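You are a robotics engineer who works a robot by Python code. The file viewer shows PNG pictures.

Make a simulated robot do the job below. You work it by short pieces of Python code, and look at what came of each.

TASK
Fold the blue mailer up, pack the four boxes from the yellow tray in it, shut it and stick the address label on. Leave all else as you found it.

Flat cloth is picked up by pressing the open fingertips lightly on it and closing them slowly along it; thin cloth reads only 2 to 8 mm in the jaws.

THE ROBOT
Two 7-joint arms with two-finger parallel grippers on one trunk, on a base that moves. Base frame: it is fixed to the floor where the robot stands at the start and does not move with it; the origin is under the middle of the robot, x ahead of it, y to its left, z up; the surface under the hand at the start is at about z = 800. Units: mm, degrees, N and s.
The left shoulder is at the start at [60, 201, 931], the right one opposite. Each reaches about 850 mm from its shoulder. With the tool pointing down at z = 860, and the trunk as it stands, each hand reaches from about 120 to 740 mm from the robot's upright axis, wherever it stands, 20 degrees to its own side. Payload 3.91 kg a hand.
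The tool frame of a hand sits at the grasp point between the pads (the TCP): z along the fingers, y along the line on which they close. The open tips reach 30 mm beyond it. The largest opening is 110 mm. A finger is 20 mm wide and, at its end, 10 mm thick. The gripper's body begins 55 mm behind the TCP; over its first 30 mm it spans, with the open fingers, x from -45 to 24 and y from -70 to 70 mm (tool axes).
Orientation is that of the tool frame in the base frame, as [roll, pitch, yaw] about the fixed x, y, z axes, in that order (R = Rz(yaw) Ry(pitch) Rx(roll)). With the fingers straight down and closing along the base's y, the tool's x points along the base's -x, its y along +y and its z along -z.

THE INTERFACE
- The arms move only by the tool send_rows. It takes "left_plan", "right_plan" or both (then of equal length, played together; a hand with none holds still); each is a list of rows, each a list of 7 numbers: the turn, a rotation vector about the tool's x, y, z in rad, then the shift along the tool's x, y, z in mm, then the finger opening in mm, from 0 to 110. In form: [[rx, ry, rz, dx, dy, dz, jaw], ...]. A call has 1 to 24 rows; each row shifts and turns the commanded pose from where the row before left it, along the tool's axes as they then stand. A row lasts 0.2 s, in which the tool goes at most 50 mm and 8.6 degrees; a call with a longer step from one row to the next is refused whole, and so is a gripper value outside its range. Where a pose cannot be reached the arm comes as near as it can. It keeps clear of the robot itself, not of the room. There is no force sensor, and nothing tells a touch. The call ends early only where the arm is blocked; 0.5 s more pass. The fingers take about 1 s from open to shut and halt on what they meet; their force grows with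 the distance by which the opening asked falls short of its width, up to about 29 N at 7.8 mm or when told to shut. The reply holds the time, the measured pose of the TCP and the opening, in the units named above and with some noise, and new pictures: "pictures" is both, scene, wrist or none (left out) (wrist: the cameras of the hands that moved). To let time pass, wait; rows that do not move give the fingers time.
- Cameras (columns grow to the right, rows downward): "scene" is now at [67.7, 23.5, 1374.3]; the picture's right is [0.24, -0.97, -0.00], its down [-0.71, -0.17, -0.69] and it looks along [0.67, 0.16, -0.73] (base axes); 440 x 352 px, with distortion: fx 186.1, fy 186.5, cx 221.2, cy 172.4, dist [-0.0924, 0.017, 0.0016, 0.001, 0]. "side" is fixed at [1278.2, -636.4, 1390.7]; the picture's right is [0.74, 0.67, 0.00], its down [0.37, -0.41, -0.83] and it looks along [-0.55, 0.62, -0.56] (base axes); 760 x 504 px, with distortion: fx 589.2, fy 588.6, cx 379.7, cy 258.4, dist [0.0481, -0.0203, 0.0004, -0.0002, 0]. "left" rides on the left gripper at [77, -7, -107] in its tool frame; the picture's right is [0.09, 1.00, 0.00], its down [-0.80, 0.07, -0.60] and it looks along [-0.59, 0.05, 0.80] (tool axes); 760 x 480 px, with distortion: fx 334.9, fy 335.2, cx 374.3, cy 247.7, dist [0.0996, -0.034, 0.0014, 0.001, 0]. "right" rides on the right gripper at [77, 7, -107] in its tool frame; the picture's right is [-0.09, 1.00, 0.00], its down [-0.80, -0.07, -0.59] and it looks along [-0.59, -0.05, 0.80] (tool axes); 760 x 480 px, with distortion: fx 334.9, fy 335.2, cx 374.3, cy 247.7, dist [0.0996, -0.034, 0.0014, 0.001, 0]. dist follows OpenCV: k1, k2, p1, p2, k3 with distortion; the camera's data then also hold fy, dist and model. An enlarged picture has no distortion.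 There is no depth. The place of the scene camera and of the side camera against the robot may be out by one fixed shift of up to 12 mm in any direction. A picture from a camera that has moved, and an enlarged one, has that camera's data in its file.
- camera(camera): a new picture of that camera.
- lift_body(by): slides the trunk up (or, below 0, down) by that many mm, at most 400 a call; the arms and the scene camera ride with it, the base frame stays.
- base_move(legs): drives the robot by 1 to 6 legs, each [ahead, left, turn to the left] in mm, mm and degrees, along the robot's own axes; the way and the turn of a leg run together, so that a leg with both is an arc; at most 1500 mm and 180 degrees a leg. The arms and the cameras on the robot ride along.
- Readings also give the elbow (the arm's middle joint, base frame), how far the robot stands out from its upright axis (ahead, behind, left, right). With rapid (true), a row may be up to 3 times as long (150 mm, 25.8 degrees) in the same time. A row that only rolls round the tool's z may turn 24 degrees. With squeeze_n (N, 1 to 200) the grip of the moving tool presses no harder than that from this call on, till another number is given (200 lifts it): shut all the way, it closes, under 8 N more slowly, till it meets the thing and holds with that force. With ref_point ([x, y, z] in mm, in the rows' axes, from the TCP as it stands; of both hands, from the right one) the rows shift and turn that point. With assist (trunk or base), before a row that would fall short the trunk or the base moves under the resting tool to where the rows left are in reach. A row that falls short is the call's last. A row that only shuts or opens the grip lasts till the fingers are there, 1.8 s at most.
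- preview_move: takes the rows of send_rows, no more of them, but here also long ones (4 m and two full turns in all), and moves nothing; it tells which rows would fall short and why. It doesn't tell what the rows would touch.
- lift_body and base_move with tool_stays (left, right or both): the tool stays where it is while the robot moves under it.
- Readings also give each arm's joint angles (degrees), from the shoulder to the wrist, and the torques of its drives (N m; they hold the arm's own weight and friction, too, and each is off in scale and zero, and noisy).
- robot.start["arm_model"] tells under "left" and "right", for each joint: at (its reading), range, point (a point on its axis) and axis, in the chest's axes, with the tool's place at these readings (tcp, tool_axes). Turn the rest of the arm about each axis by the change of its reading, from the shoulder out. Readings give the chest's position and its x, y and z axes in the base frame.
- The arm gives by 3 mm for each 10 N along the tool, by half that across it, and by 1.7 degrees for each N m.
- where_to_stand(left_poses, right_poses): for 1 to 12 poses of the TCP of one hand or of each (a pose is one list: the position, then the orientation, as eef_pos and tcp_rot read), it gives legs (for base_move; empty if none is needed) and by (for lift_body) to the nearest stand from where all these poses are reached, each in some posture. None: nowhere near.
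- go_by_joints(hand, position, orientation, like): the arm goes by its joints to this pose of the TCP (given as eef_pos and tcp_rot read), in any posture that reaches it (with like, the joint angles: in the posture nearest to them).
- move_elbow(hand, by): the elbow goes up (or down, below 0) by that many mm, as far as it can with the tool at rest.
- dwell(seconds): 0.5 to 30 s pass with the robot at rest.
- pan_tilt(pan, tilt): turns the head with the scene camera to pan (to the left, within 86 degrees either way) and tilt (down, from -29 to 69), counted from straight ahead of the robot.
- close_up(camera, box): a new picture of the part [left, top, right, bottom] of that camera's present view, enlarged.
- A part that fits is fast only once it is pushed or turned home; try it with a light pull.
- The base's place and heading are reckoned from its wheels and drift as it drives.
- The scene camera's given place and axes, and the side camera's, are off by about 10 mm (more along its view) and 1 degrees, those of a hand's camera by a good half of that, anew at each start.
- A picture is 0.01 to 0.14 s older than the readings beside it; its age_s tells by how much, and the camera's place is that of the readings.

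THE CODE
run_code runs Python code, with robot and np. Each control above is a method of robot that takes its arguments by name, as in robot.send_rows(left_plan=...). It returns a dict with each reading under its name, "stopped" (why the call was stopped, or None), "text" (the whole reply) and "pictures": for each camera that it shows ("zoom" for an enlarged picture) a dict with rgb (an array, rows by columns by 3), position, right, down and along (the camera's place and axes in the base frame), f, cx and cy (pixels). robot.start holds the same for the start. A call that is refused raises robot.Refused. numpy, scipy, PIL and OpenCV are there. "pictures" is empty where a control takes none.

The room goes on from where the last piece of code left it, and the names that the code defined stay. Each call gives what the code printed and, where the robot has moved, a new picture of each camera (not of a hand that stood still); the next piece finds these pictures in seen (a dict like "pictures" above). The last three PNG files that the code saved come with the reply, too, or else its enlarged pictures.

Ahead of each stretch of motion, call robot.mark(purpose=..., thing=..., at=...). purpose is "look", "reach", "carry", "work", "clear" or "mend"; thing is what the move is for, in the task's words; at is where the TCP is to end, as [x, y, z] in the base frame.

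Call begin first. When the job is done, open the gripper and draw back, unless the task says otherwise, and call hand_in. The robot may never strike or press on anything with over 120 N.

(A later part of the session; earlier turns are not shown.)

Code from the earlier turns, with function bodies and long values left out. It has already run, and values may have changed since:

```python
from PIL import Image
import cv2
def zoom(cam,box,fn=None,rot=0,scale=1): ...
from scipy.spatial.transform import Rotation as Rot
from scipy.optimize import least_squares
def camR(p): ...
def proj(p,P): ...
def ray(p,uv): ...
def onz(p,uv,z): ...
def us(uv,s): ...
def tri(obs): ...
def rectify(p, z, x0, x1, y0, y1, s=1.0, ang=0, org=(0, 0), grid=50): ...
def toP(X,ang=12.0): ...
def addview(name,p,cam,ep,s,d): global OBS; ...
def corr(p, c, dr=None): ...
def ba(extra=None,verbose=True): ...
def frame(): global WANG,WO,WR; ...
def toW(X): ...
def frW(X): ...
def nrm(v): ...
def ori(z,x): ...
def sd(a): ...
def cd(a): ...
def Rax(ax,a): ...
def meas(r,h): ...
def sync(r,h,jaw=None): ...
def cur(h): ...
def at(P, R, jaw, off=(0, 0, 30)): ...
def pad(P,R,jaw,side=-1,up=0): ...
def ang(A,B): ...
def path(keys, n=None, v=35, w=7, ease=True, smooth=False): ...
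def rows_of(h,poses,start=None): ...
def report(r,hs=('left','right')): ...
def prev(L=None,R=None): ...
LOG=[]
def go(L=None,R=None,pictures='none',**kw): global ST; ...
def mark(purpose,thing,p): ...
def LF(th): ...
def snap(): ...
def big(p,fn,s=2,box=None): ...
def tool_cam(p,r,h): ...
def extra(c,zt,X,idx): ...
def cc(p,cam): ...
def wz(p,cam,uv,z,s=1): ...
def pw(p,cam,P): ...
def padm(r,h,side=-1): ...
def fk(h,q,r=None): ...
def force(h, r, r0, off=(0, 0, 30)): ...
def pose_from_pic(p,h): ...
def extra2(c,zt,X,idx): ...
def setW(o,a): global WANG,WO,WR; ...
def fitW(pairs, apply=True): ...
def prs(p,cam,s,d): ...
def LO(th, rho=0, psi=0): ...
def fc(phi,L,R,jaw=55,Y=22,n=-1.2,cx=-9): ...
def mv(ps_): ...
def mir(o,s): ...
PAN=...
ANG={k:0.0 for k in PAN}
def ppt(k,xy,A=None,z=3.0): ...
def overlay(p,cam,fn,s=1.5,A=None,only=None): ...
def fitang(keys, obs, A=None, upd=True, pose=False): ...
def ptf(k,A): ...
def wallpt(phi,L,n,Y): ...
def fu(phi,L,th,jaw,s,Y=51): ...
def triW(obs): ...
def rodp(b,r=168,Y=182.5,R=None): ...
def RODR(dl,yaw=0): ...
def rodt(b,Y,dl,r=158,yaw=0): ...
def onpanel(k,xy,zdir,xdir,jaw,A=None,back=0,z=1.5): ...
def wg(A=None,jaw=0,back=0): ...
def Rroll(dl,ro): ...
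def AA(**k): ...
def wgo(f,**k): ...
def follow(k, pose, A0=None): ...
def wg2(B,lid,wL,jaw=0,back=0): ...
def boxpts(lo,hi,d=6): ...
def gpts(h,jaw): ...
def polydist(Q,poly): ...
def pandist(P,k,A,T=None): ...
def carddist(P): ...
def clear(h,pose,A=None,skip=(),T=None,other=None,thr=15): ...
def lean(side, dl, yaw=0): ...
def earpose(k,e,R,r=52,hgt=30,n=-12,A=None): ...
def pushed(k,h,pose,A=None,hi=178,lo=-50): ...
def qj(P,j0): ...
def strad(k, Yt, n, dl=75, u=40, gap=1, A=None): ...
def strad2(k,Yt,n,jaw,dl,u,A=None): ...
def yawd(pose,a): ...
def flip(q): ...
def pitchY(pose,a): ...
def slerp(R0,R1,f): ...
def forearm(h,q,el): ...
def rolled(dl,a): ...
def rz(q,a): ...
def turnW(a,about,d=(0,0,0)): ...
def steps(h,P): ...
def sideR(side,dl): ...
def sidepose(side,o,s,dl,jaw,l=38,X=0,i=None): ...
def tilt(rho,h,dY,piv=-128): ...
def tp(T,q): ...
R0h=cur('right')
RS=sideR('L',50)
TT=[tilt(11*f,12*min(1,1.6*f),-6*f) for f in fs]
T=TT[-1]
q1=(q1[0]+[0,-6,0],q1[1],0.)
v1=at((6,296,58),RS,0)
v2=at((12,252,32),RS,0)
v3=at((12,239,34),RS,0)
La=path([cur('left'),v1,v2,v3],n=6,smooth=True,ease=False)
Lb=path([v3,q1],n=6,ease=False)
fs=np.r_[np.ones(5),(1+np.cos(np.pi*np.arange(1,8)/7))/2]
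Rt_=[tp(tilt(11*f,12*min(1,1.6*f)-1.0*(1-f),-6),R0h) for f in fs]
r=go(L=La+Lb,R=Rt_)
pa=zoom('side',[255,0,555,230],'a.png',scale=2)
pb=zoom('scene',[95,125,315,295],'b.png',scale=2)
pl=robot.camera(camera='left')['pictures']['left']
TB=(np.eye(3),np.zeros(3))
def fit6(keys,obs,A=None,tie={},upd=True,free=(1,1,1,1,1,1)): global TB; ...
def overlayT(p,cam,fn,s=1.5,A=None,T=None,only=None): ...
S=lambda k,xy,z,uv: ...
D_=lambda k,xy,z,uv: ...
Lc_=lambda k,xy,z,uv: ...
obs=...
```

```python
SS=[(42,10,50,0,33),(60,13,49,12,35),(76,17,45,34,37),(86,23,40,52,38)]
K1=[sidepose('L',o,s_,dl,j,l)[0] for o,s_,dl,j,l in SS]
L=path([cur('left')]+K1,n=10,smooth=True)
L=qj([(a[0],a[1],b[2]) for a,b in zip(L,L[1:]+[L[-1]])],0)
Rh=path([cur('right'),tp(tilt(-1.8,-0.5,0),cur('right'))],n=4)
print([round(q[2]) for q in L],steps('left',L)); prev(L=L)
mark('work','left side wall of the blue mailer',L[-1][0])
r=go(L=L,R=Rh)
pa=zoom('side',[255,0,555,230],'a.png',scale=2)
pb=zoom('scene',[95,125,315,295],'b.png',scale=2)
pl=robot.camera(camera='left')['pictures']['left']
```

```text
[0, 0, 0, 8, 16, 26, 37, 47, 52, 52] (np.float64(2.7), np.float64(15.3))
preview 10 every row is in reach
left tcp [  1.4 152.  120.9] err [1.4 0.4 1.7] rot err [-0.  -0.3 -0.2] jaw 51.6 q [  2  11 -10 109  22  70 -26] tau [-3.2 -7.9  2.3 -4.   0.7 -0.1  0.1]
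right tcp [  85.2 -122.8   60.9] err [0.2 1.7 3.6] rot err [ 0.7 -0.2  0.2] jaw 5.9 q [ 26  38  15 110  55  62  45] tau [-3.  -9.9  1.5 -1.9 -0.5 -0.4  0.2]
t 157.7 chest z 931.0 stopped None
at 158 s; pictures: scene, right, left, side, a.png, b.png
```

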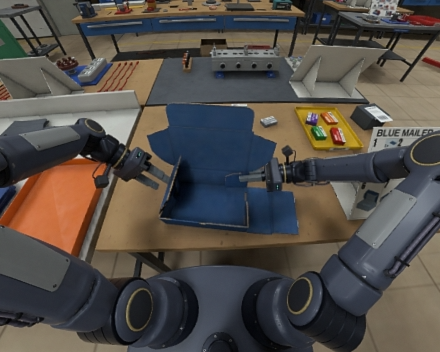

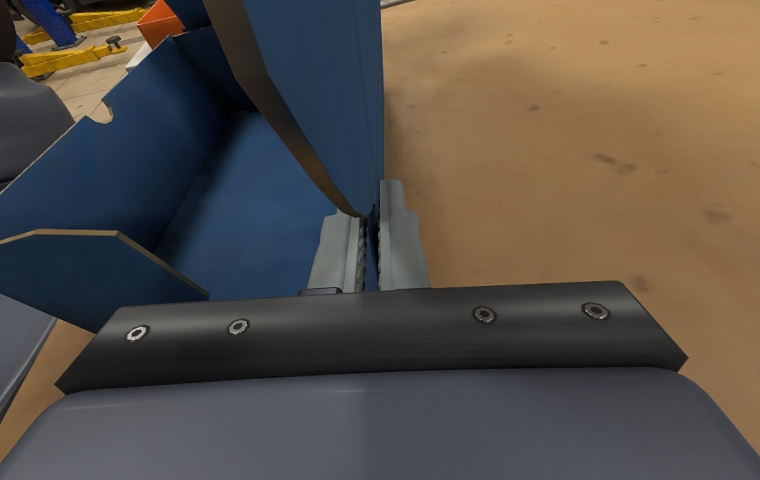

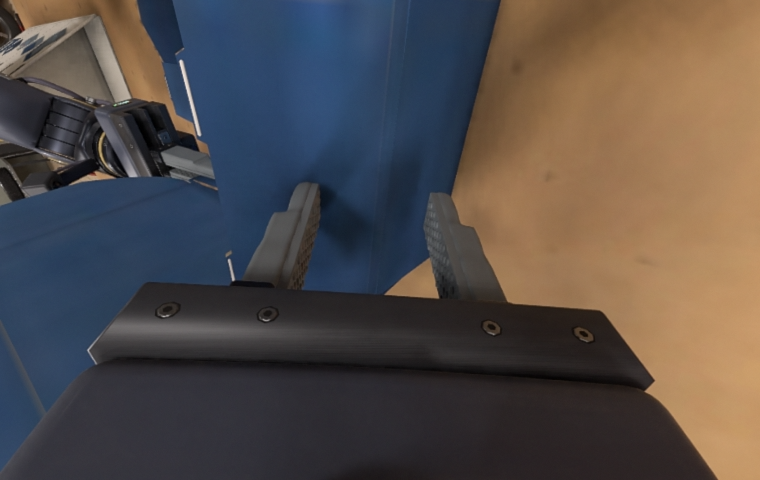

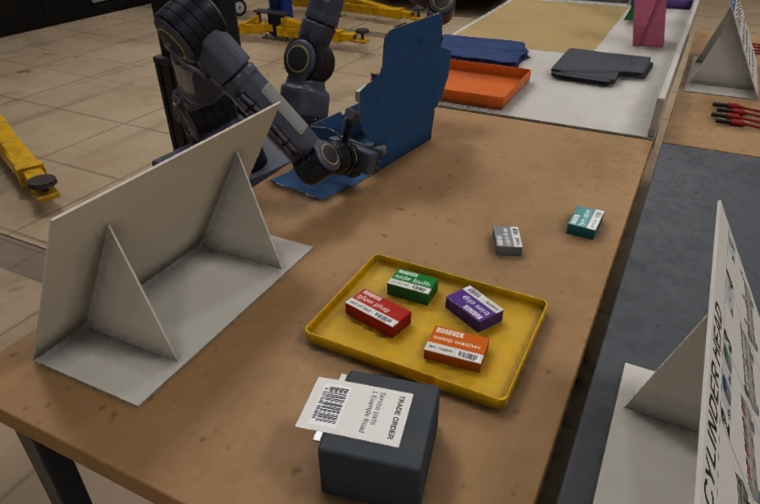

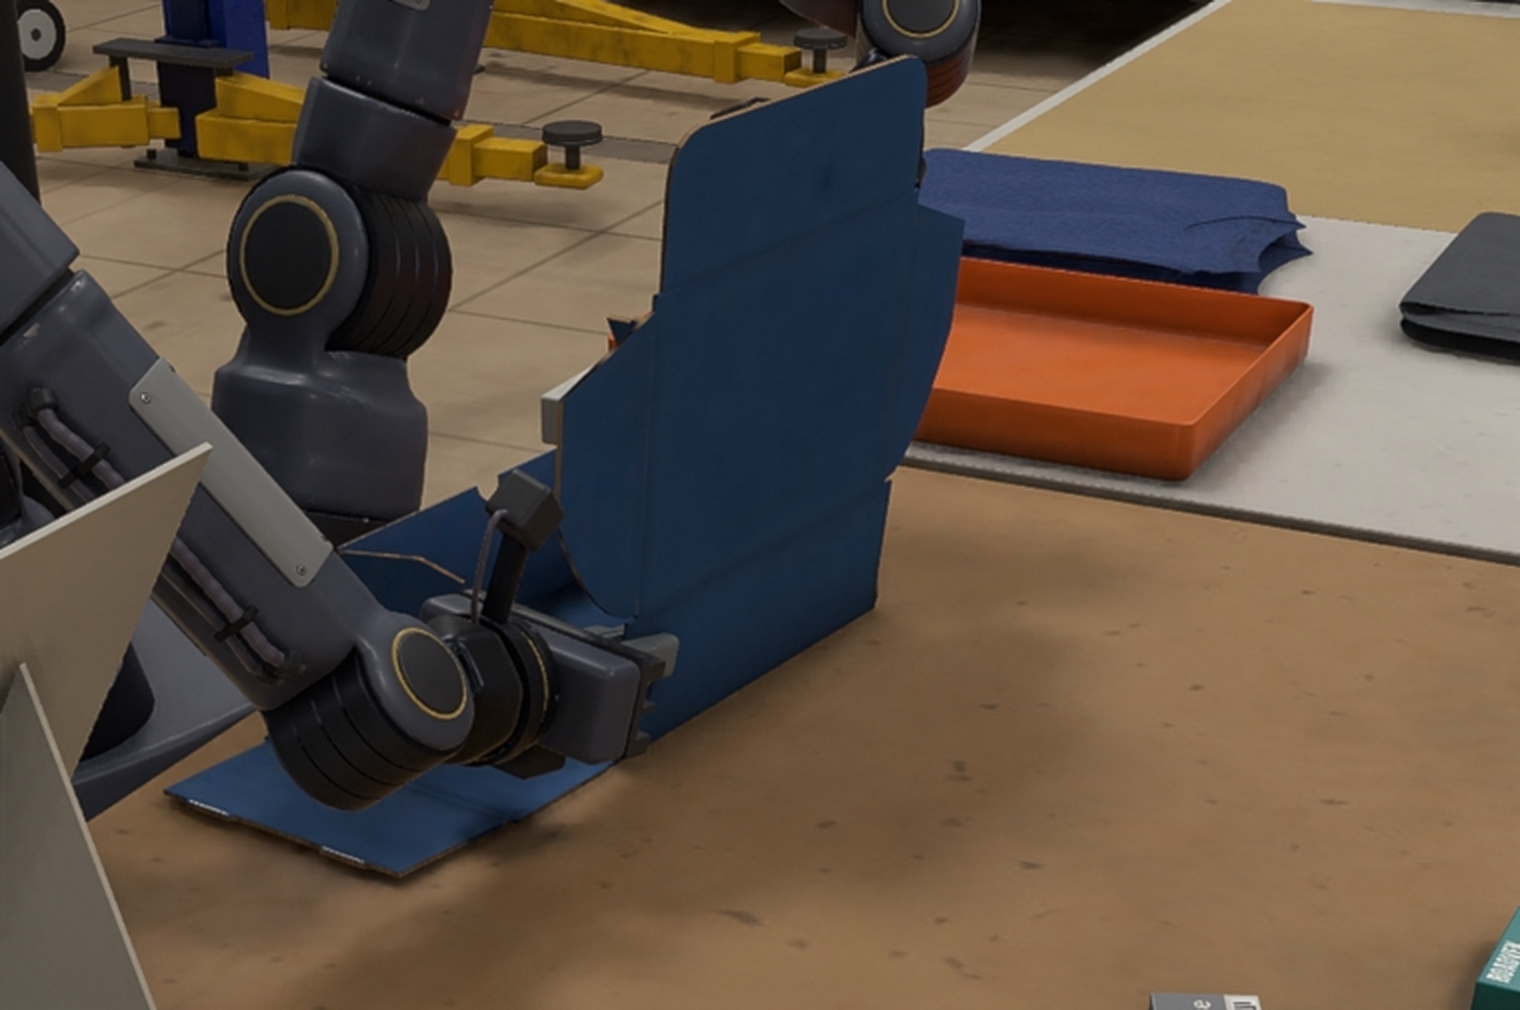

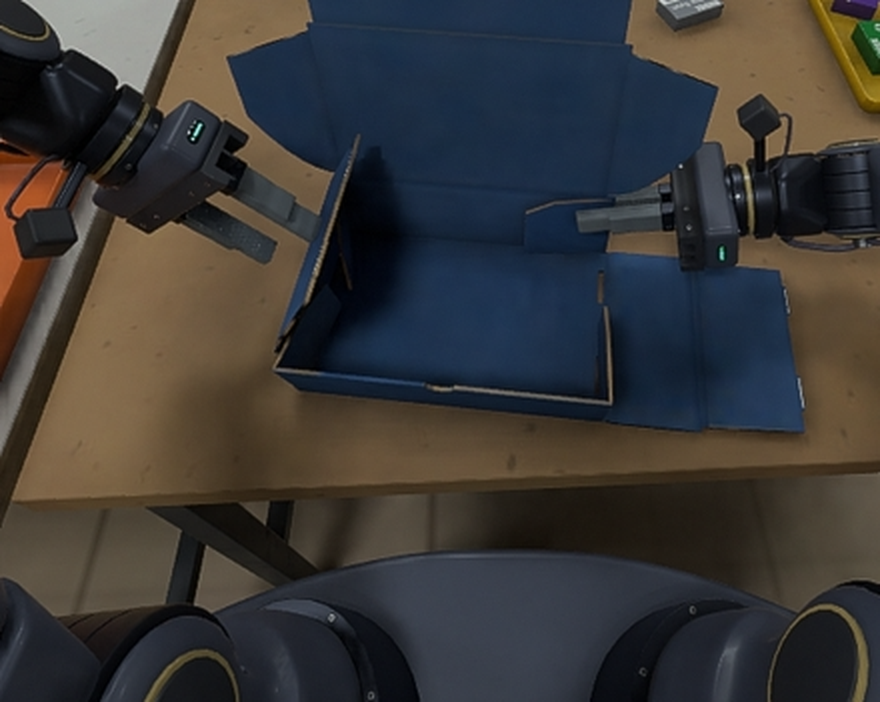

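```python
obs=[S('iL',(75.4,286.2),1.5,(358,135)),S('iL',(-75.4,286.2),1.5,(302,306)),S('oL',(-82.6,205.5),1.5,(278,351)),S('F',(-157.7,125.5),1.5,(275,369)),S('F',(-157.7,-125.5),1.5,(611,403)),
S('iR',(-75.4,-286.2),3,(805,431)),S('iR',(75.4,-286.2),3,(779,271)),S('eFR',(-140,-202),1.5,(606,308)),S('wL',(286.4,184.2),3,(227,57)),S('wR',(286.4,-184.2),3,(718,88)),S('lid',(317.5,117.6),3,(307,23)),S('lid',(317.5,-117.6),3,(633,45)),S('base',(-84,128),0,(298,389)),
D_('iL',(-75.4,286.2),3,(608,318)),D_('iR',(-75.4,-286.2),3,(164,793)),D_('iR',(75.4,-286.2),3,(399,877)),D_('wL',(286.4,184.2),0,(966,220)),D_('lid',(317.5,-117.6),0,(657,296)),D_('B',(158,122),0,(888,481)),D_('base',(84,128),1,(875,607)),
Lc_('iL',(-57,289),0,(176,54)),Lc_('iL',(-29,289),0,(193,134)),Lc_('iL',(29,289),0,(224,254))]
y=fit6(['B','lid','F','eFR','oL','sL','oR'],obs,A=AA(oL=86,sL=23,iL=23),tie={'iL':'sL'})
overlayT(pl,'left','a.png',1.5); overlayT(pb,'scene','b.png',3)
print(ppt('base',PAN['base'][3],z=0)@TB[0].T+TB[1]); report(r); print(clear('left',meas(r,'left'),T=TB,thr=25))
```

```text
{'B': 85.6, 'lid': -1.6, 'F': 82.4, 'eFR': 95.1, 'oL': 90.2, 'sL': 16.0, 'oR': 1.0} xyz,rpy [-0.5 -0.2 -1.  -0.1 -0.9 -0. ] 
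res [0.8 2.2 3.2 0.9 0.9 1.  0.4 0.3 0.5 0.4 0.3 0.4 2.4 2.5 1.4 1.5 0.  0.6 0.3 1.5 1.8 4.4 2.5]
[[ -82.5 -128.    -2.1]
 [  82.5 -128.     0.5]
 [  82.5  128.     0.1]
 [ -82.5  128.    -2.5]]
left tcp [  1.9 152.2 120.9] err [1.4 0.4 1.7] rot err [-0.  -0.3 -0.2] jaw 51.6 q [  2  11 -10 109  22  70 -26] tau [-3.2 -7.9  2.3 -4.   0.7 -0.1  0.1]
right tcp [  85.7 -122.6   60.9] err [0.2 1.7 3.6] rot err [ 0.7 -0.2  0.2] jaw 5.9 q [ 26  38  15 110  55  62  45] tau [-3.  -9.9  1.5 -1.9 -0.5 -0.4  0.2]
t 157.7 chest z 931.0 stopped None
[(-1.4, 'f-', 'iL'), (21.9, 'f+', 'oL'), (21.9, 'f+', 'sL'), (24.3, 'f+', 'iL')]
at 158 s; pictures: a.png, b.png
```

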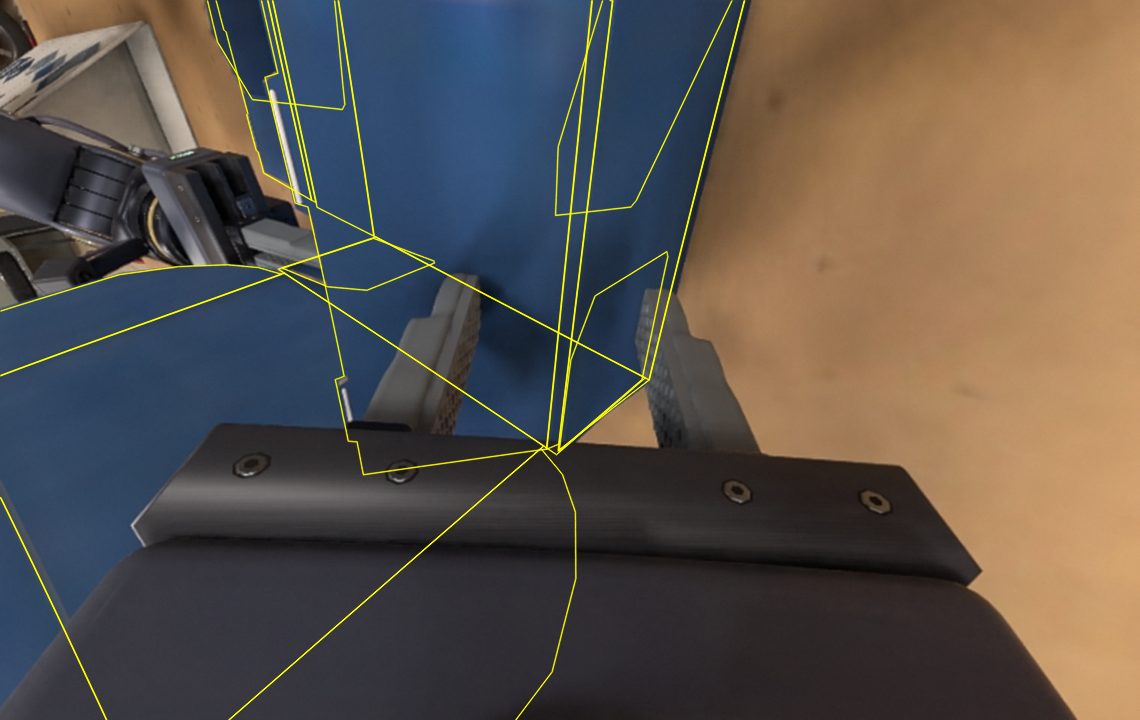

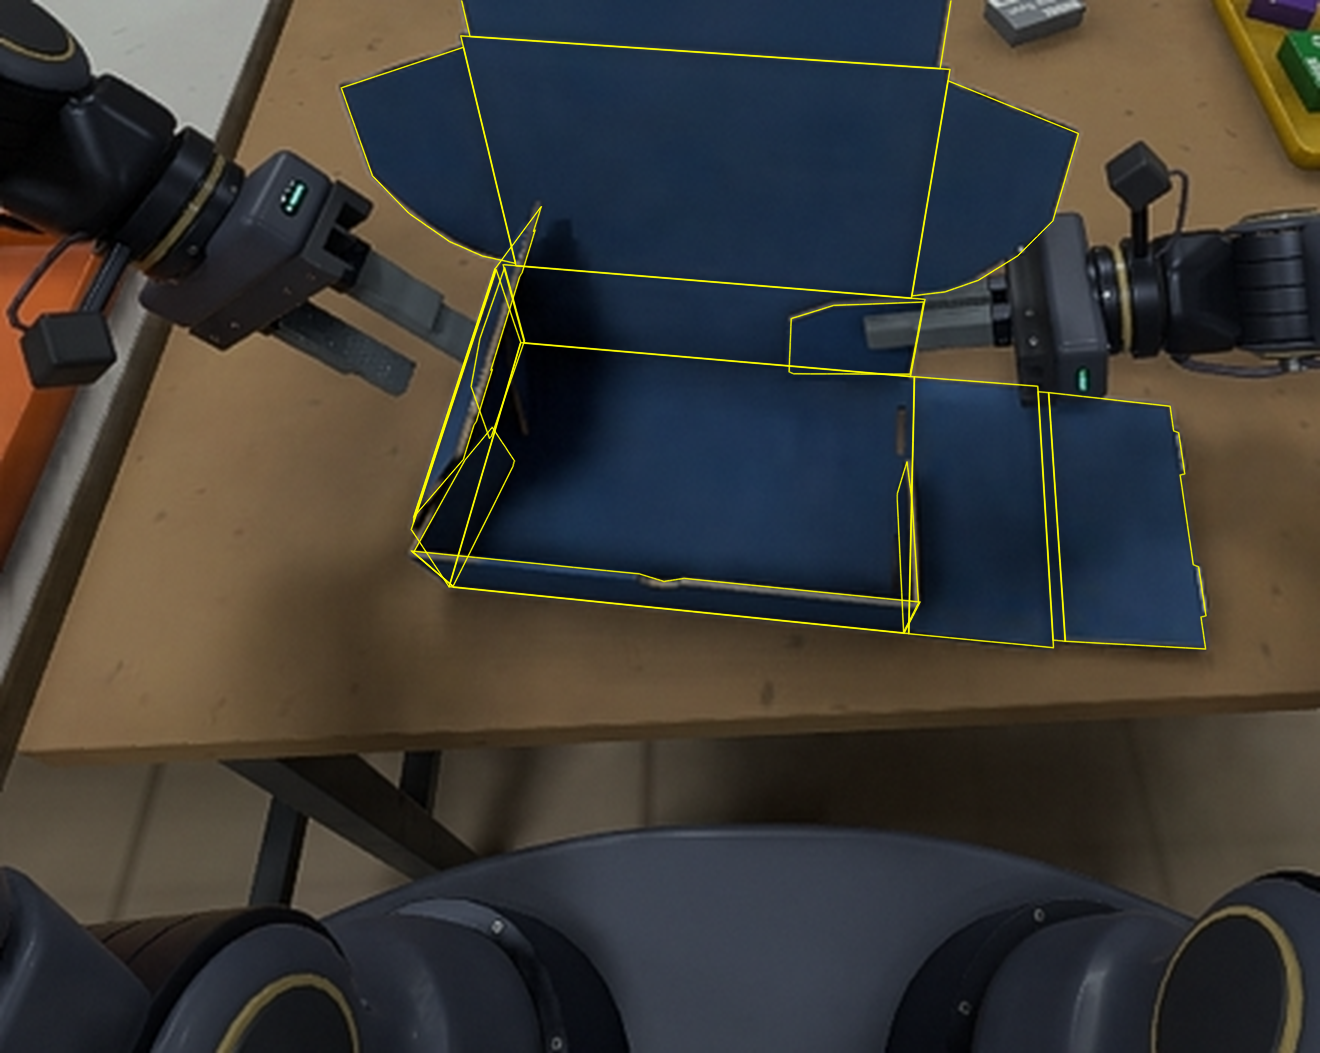

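```python
from scipy.optimize import brentq
def sidefit(side,s,dl,l=38,Yp=132,X=0):
    sy=1 if side=='L' else -1
    def g(j):
        q,_=sidepose(side,90,s,dl,j,l,X); return sy*(q[0]+q[1]@[0,sy*j/2,30])[1]-Yp
    return sidepose(side,90,s,dl,brentq(g,0,110),l,X)[0]
K2=[sidepose('L',90,26,37,52,36)[0],sidefit('L',35,31,37,137),sidefit('L',45,23,38,133),sidefit('L',60,13,39,131.5),sidefit('L',72,6,40,131)]
for q in K2: print(np.round(q[0]),round(q[2],1),np.round(q[0]+q[1]@[0,q[2]/2,30]),np.round(q[0]+q[1]@[0,-q[2]/2,30]))
L=path([cur('left')]+K2,n=11,smooth=True)
L=qj(L,52)
print([round(q[2]) for q in L],steps('left',L)); prev(L=L)
mark('work','left side wall of the blue mailer',L[-1][0])
r=go(L=L)
print(r['text'])
pb=zoom('scene',[125,155,285,275],'b.png',scale=2.5)
pl=robot.camera(camera='left')['pictures']['left']; pr=robot.camera(camera='right')['pictures']['right']; big(pr,'a.png',2)
```

```text
[  0. 142. 116.] 52.0 [  0. 144.  77.] [  0. 103. 108.]
[  0. 131. 113.] 49.9 [  0. 137.  74.] [  0.  94. 100.]
[  0. 122. 106.] 48.8 [  0. 133.  69.] [ 0. 88. 88.]
[  0. 116.  91.] 45.4 [  0. 132.  57.] [ 0. 87. 67.]
[  0. 116.  78.] 36.4 [  0. 131.  47.] [ 0. 95. 50.]
[52, 52, 52, 52, 52, 48, 48, 48, 43, 39, 39] (np.float64(3.5), np.float64(8.4))
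preview 11 every row is in reach
left tcp [  2.3 112.5  99.3] err [ 2.3 -3.6 20.9] rot err [-2.6 -0.6 -0.2] jaw 41.7 q [-19  12  -6 113 -12  59  14] tau [ 2.5  7.2 -4.1  5.7 -2.9 -0.1 -0.1]
right tcp [  85.3 -122.6   60.9] err [-0.2  1.7  3.6] rot err [ 0.5 -0.3 -0. ] jaw 5.9 q [ 26  38  15 110  55  62  44] tau [ -2.6 -10.3   1.   -0.9  -0.8  -0.3   0.3]
t 160.2 chest z 932.8 stopped None
time: 160.2
left_eef_pos: [346.3, 472.8, 899.2]
left_tcp_rot: [-171.4, 0.6, -174.0]
left_gripper_width: 41.7
left_joint angles: [-18.8, 11.8, -5.6, 113.2, -11.6, 58.6, 13.6]
left_joint torques: [2.55, 7.2, -4.08, 5.65, -2.93, -0.1, -0.1]
left_elbow: [71.0, 561.8, 1248.9]
right_eef_pos: [454.1, 248.0, 860.8]
right_tcp_rot: [-156.6, -75.5, 74.8]
right_gripper_width: 5.9
right_joint angles: [26.1, 38.2, 15.0, 109.6, 55.4, 61.5, 44.4]
right_joint torques: [-2.58, -10.32, 1.01, -0.87, -0.84, -0.27, 0.26]
right_elbow: [334.2, -71.6, 1151.0]
left joints allow a turn about the tool's z of: [200.0, -230.0]
trunk travel left (down, up): [-375.0, 215.0]
robot x, y, heading: [11.6, 252.5, 12.0]
stands out: [488.0, 287.0, 360.0, 454.0]
chest position: [10.7, 248.4, 932.8]
chest axes: [[0.9781, 0.2083, 0.0009], [-0.2083, 0.9781, 0.001], [-0.0007, -0.0011, 1.0]]
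head pan, tilt: [0.0, 52.1]
at 161 s; pictures: scene, left, side, b.png, a.png
```

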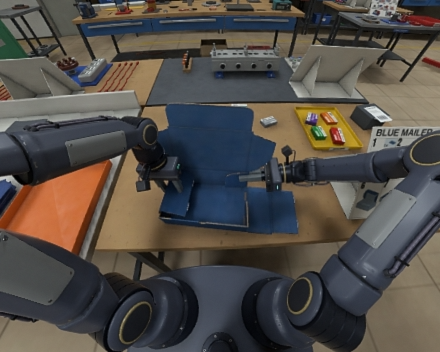

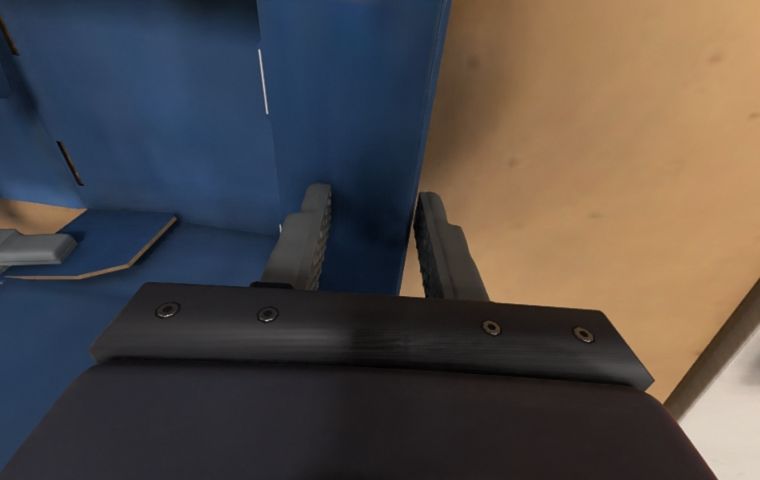

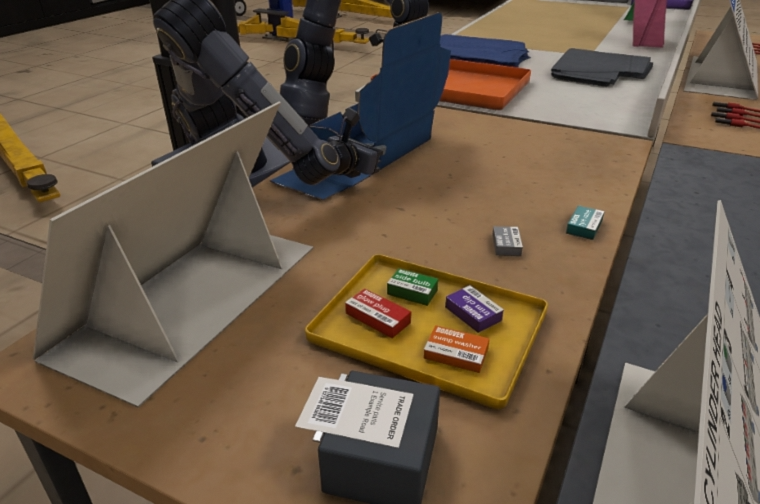

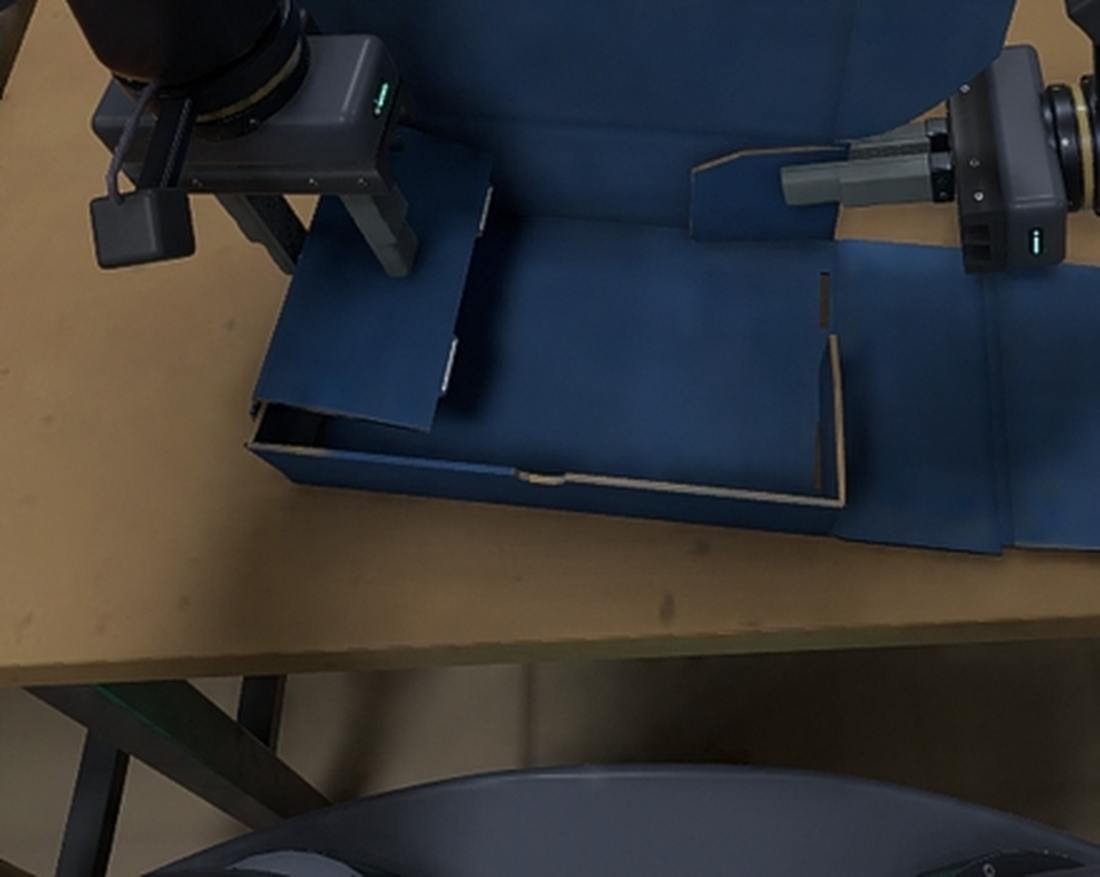

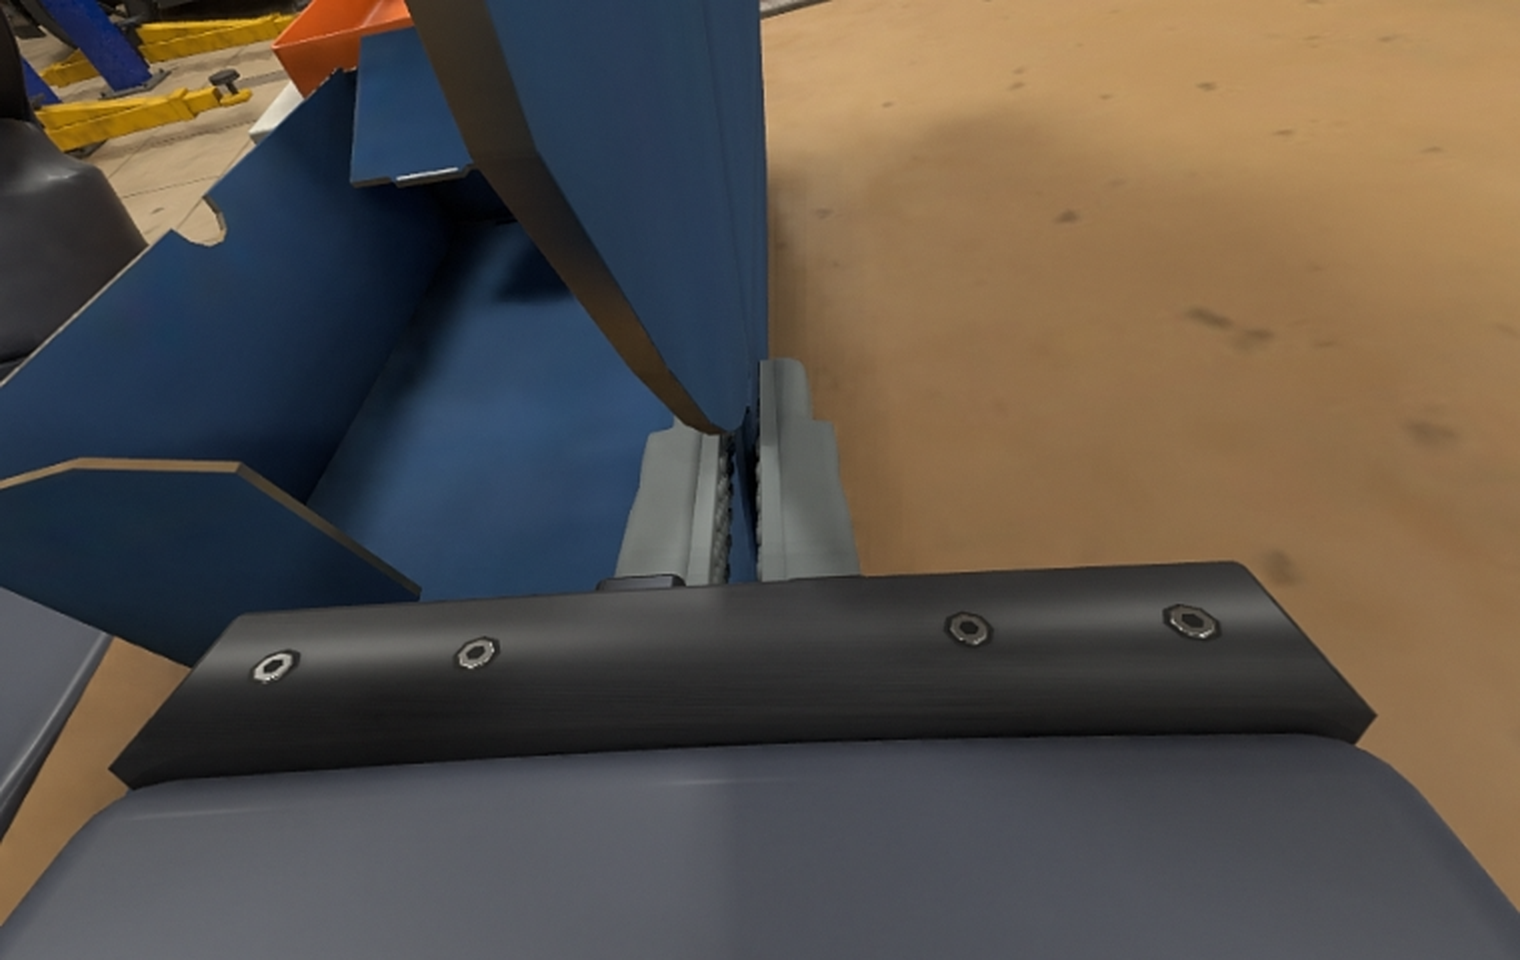

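```python
z1=zoom('scene',[150,190,223,248],'a.png',scale=2.6)
z2=zoom('right',[130,0,290,130],'b.png',scale=1.8)
z3=zoom('side',[310,70,440,160],'c.png',scale=1.6)
print(force('left',r,LOG[-2][2]))
```

```text
[  5.6   7.9 -49.6]
at 161 s; pictures: a.png, b.png, c.png
```

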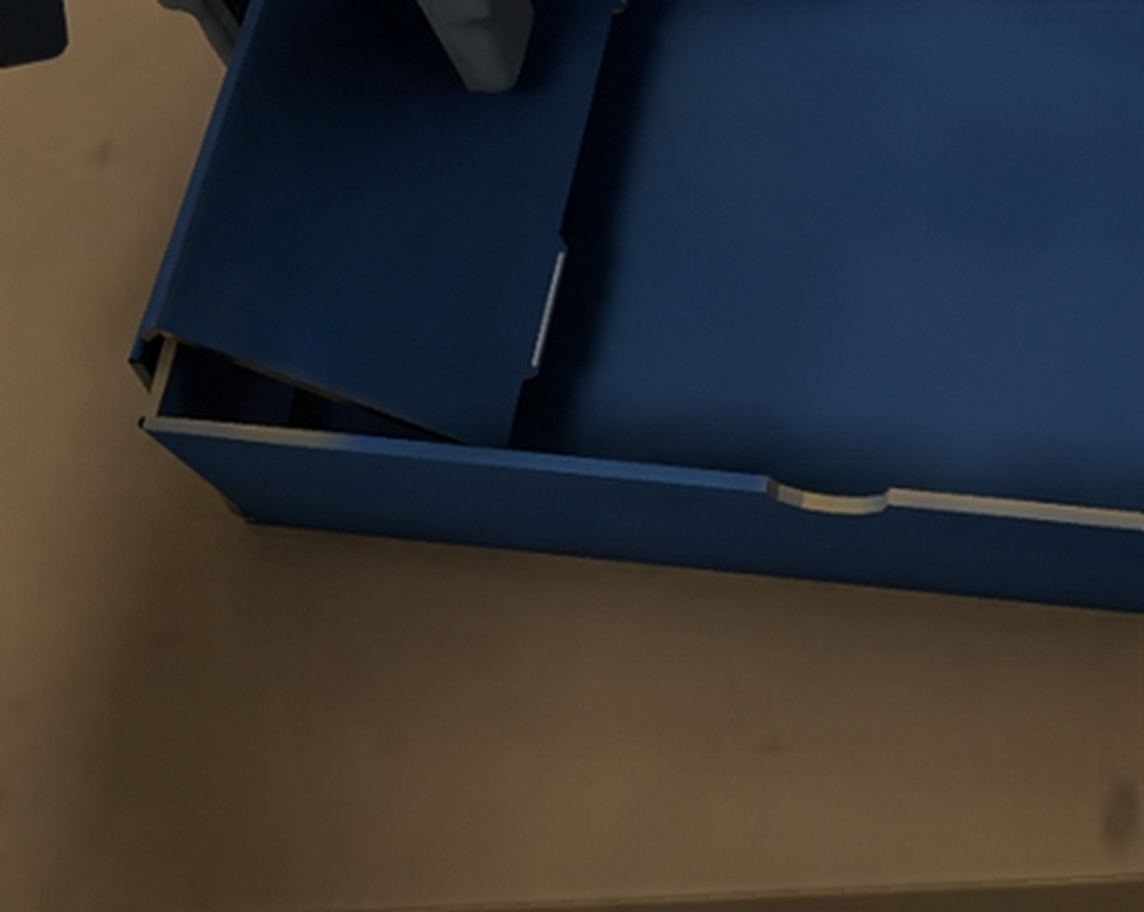

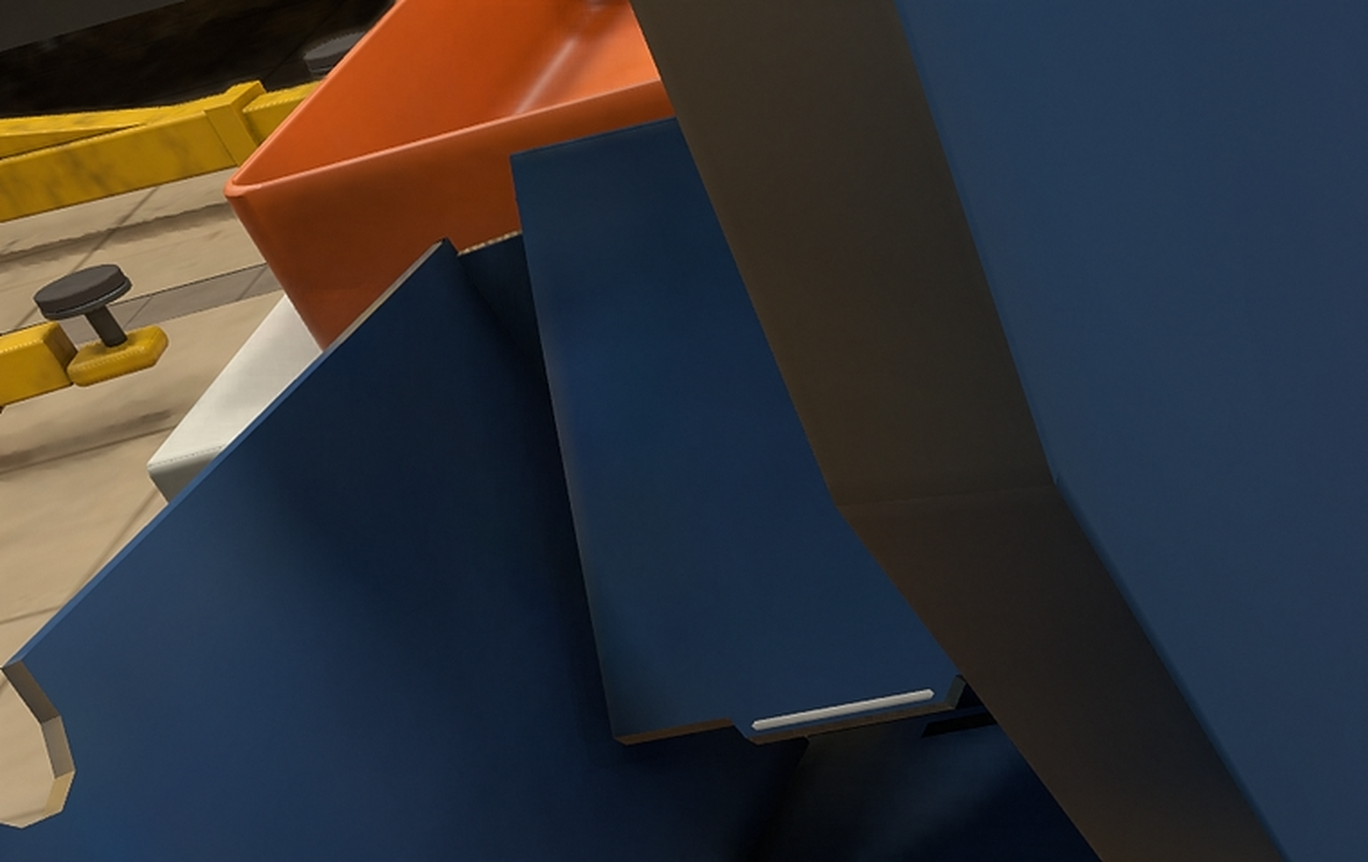

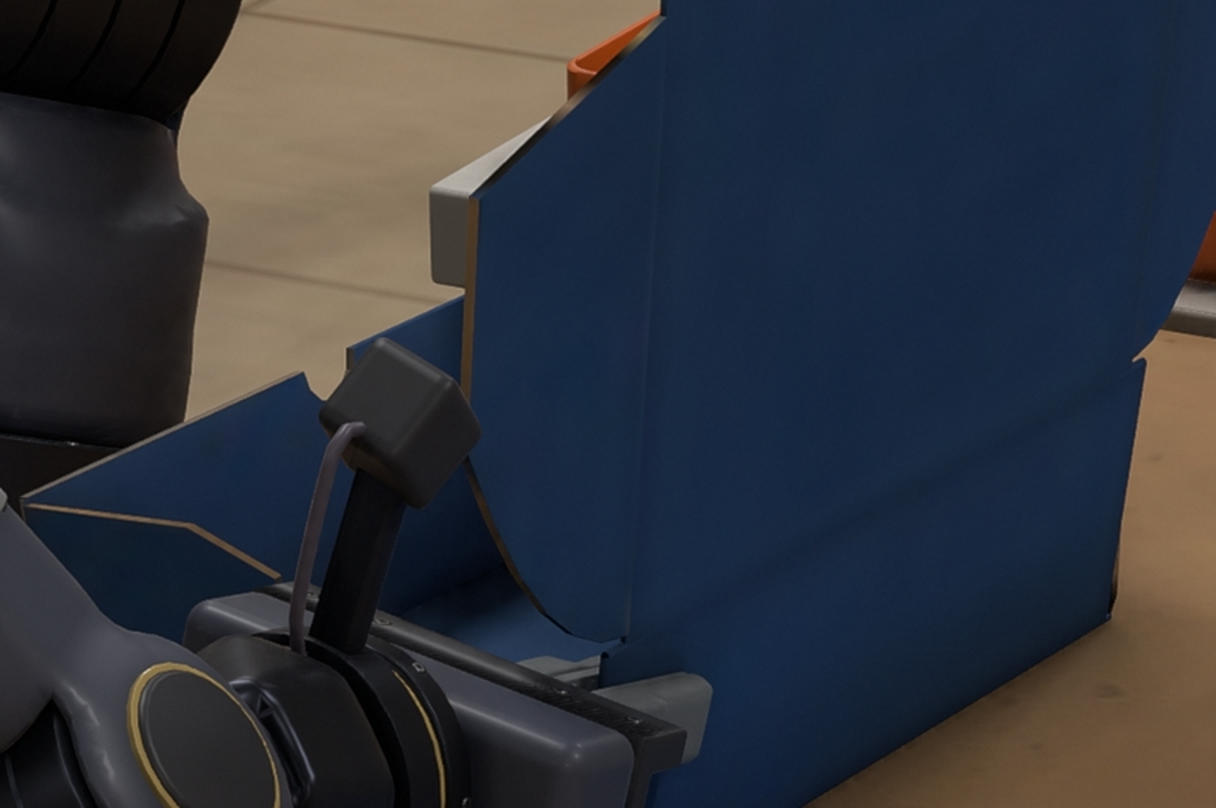

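```python
rr=robot.camera(camera='left'); print(rr['text'][:600])
pl=rr['pictures']['left']; big(pl,'a.png',1.5)
pb=zoom('scene',[125,155,285,275],'b.png',scale=2.5)
if 'left_eef_pos' in rr: report(rr); ST=rr
```

```text
taken
at 161 s; pictures: a.png, b.png
```

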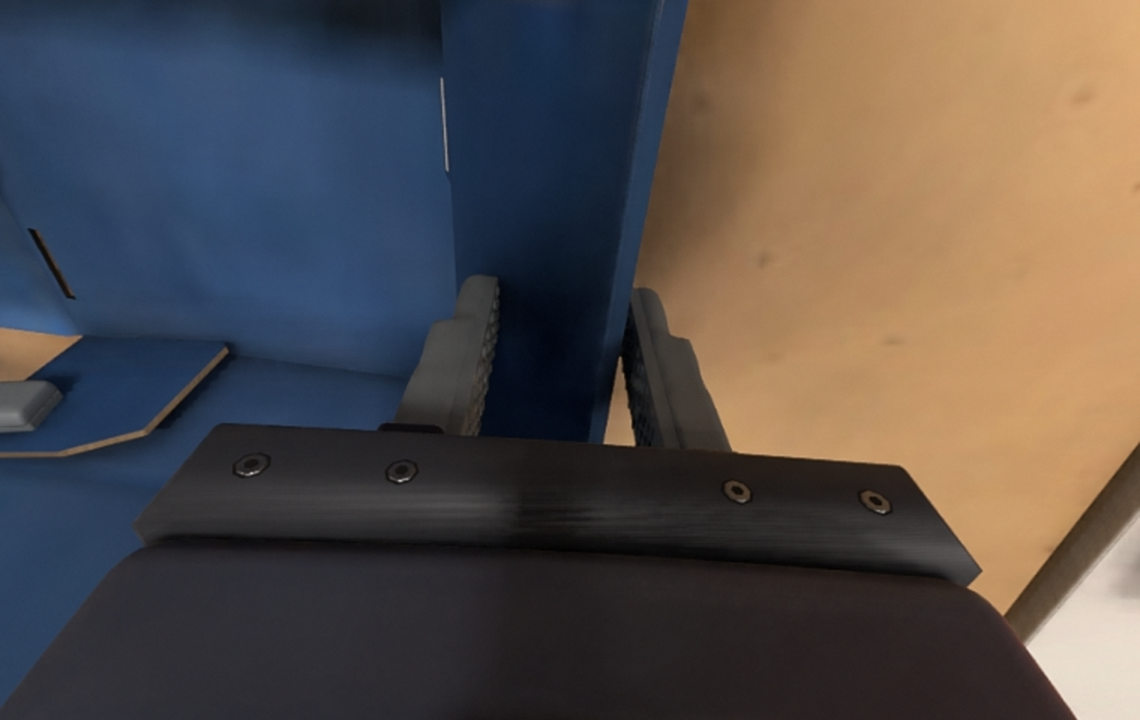

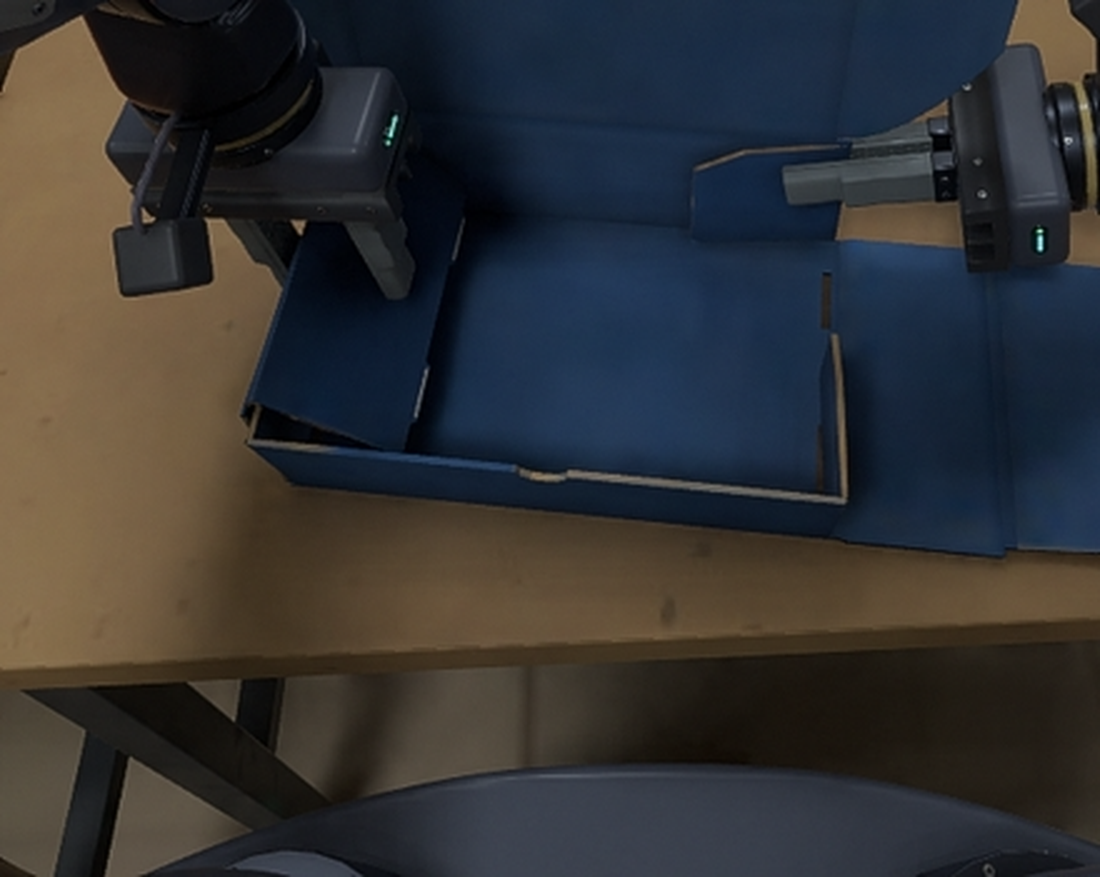

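```python
def tcp_from_cam(h,p):
    s=1 if h=='left' else -1
    p0=r['pictures'].get(h) if False else None
    Cc=np.array([[0.09*s,1,0],[-0.80,0.07*s,-0.60],[-0.59,0.05*s,0.80]]); U,_,V=np.linalg.svd(Cc); Cc=U@V
    R=np.array([p['right'],p['down'],p['along']]).T@Cc
    return toW(np.array(p['position'])-R@[77,-7*s,-107]),WR.T@R
pp,Rp=tcp_from_cam('left',pl); print(pp,cur('left')[0],Rp[:,2],cur('left')[1][:,2])
S=lambda k,xy,z,uv:(pb,'scene',2.5,k,xy,z,uv)
Z2=lambda k,xy,z,uv:(z2,'right',1.8,k,xy,z,uv); Z1=lambda k,xy,z,uv:(z1,'scene',2.6,k,xy,z,uv)
obs=[Z2('iL',(-75.4,286.2),0,(615,738)),Z2('iL',(-78.5,212),0,(511,156)),Z2('F',(-157.7,125.5),3,(447,240)),Z2('F',(-157.7,11),3,(5,667)),
Z1('iL',(-78.5,212),0,(165,331)),Z1('oL',(-82.6,205.5),0,(130,360)),Z1('F',(-157.7,125.5),0,(142,424)),Z1('base',(-84,128),0,(247,522)),Z1('iL',(-58,287),0,(527,378)),Z1('iL',(-28,287),0,(565,243)),
S('F',(-157.7,-125.5),1.5,(846,499)),S('oR',(-82.6,-205.5),3,(1004,553)),S('iL',(75.4,286.2),0,(467,200)),S('B',(158,-122),3,(848,143))]
y=fit6(['B','F','oL','sL','iL'],obs,A=AA(oL=90,sL=65,iL=65),free=(1,1,0,0,0,1))
overlayT(z1,'scene','a.png',2.6); overlayT(z2,'right','b.png',1.8)
```

```text
[  0.7 114.4  79. ] [  0.  116.   78.4] [ 0.  -0.1 -1. ] [-0.  -0.1 -1. ]
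{'B': 85.3, 'F': 83.0, 'oL': 86.2, 'sL': 91.9, 'iL': 46.6} xyz,rpy [ 0.4 -0.2  0.   0.   0.  -0.1] 
res [ 0.2  2.7 11.9 14.3  2.5 12.1  1.8  1.6  2.1  2.6  0.9  0.8  5.4  0.4]
at 161 s; pictures: a.png, b.png
```

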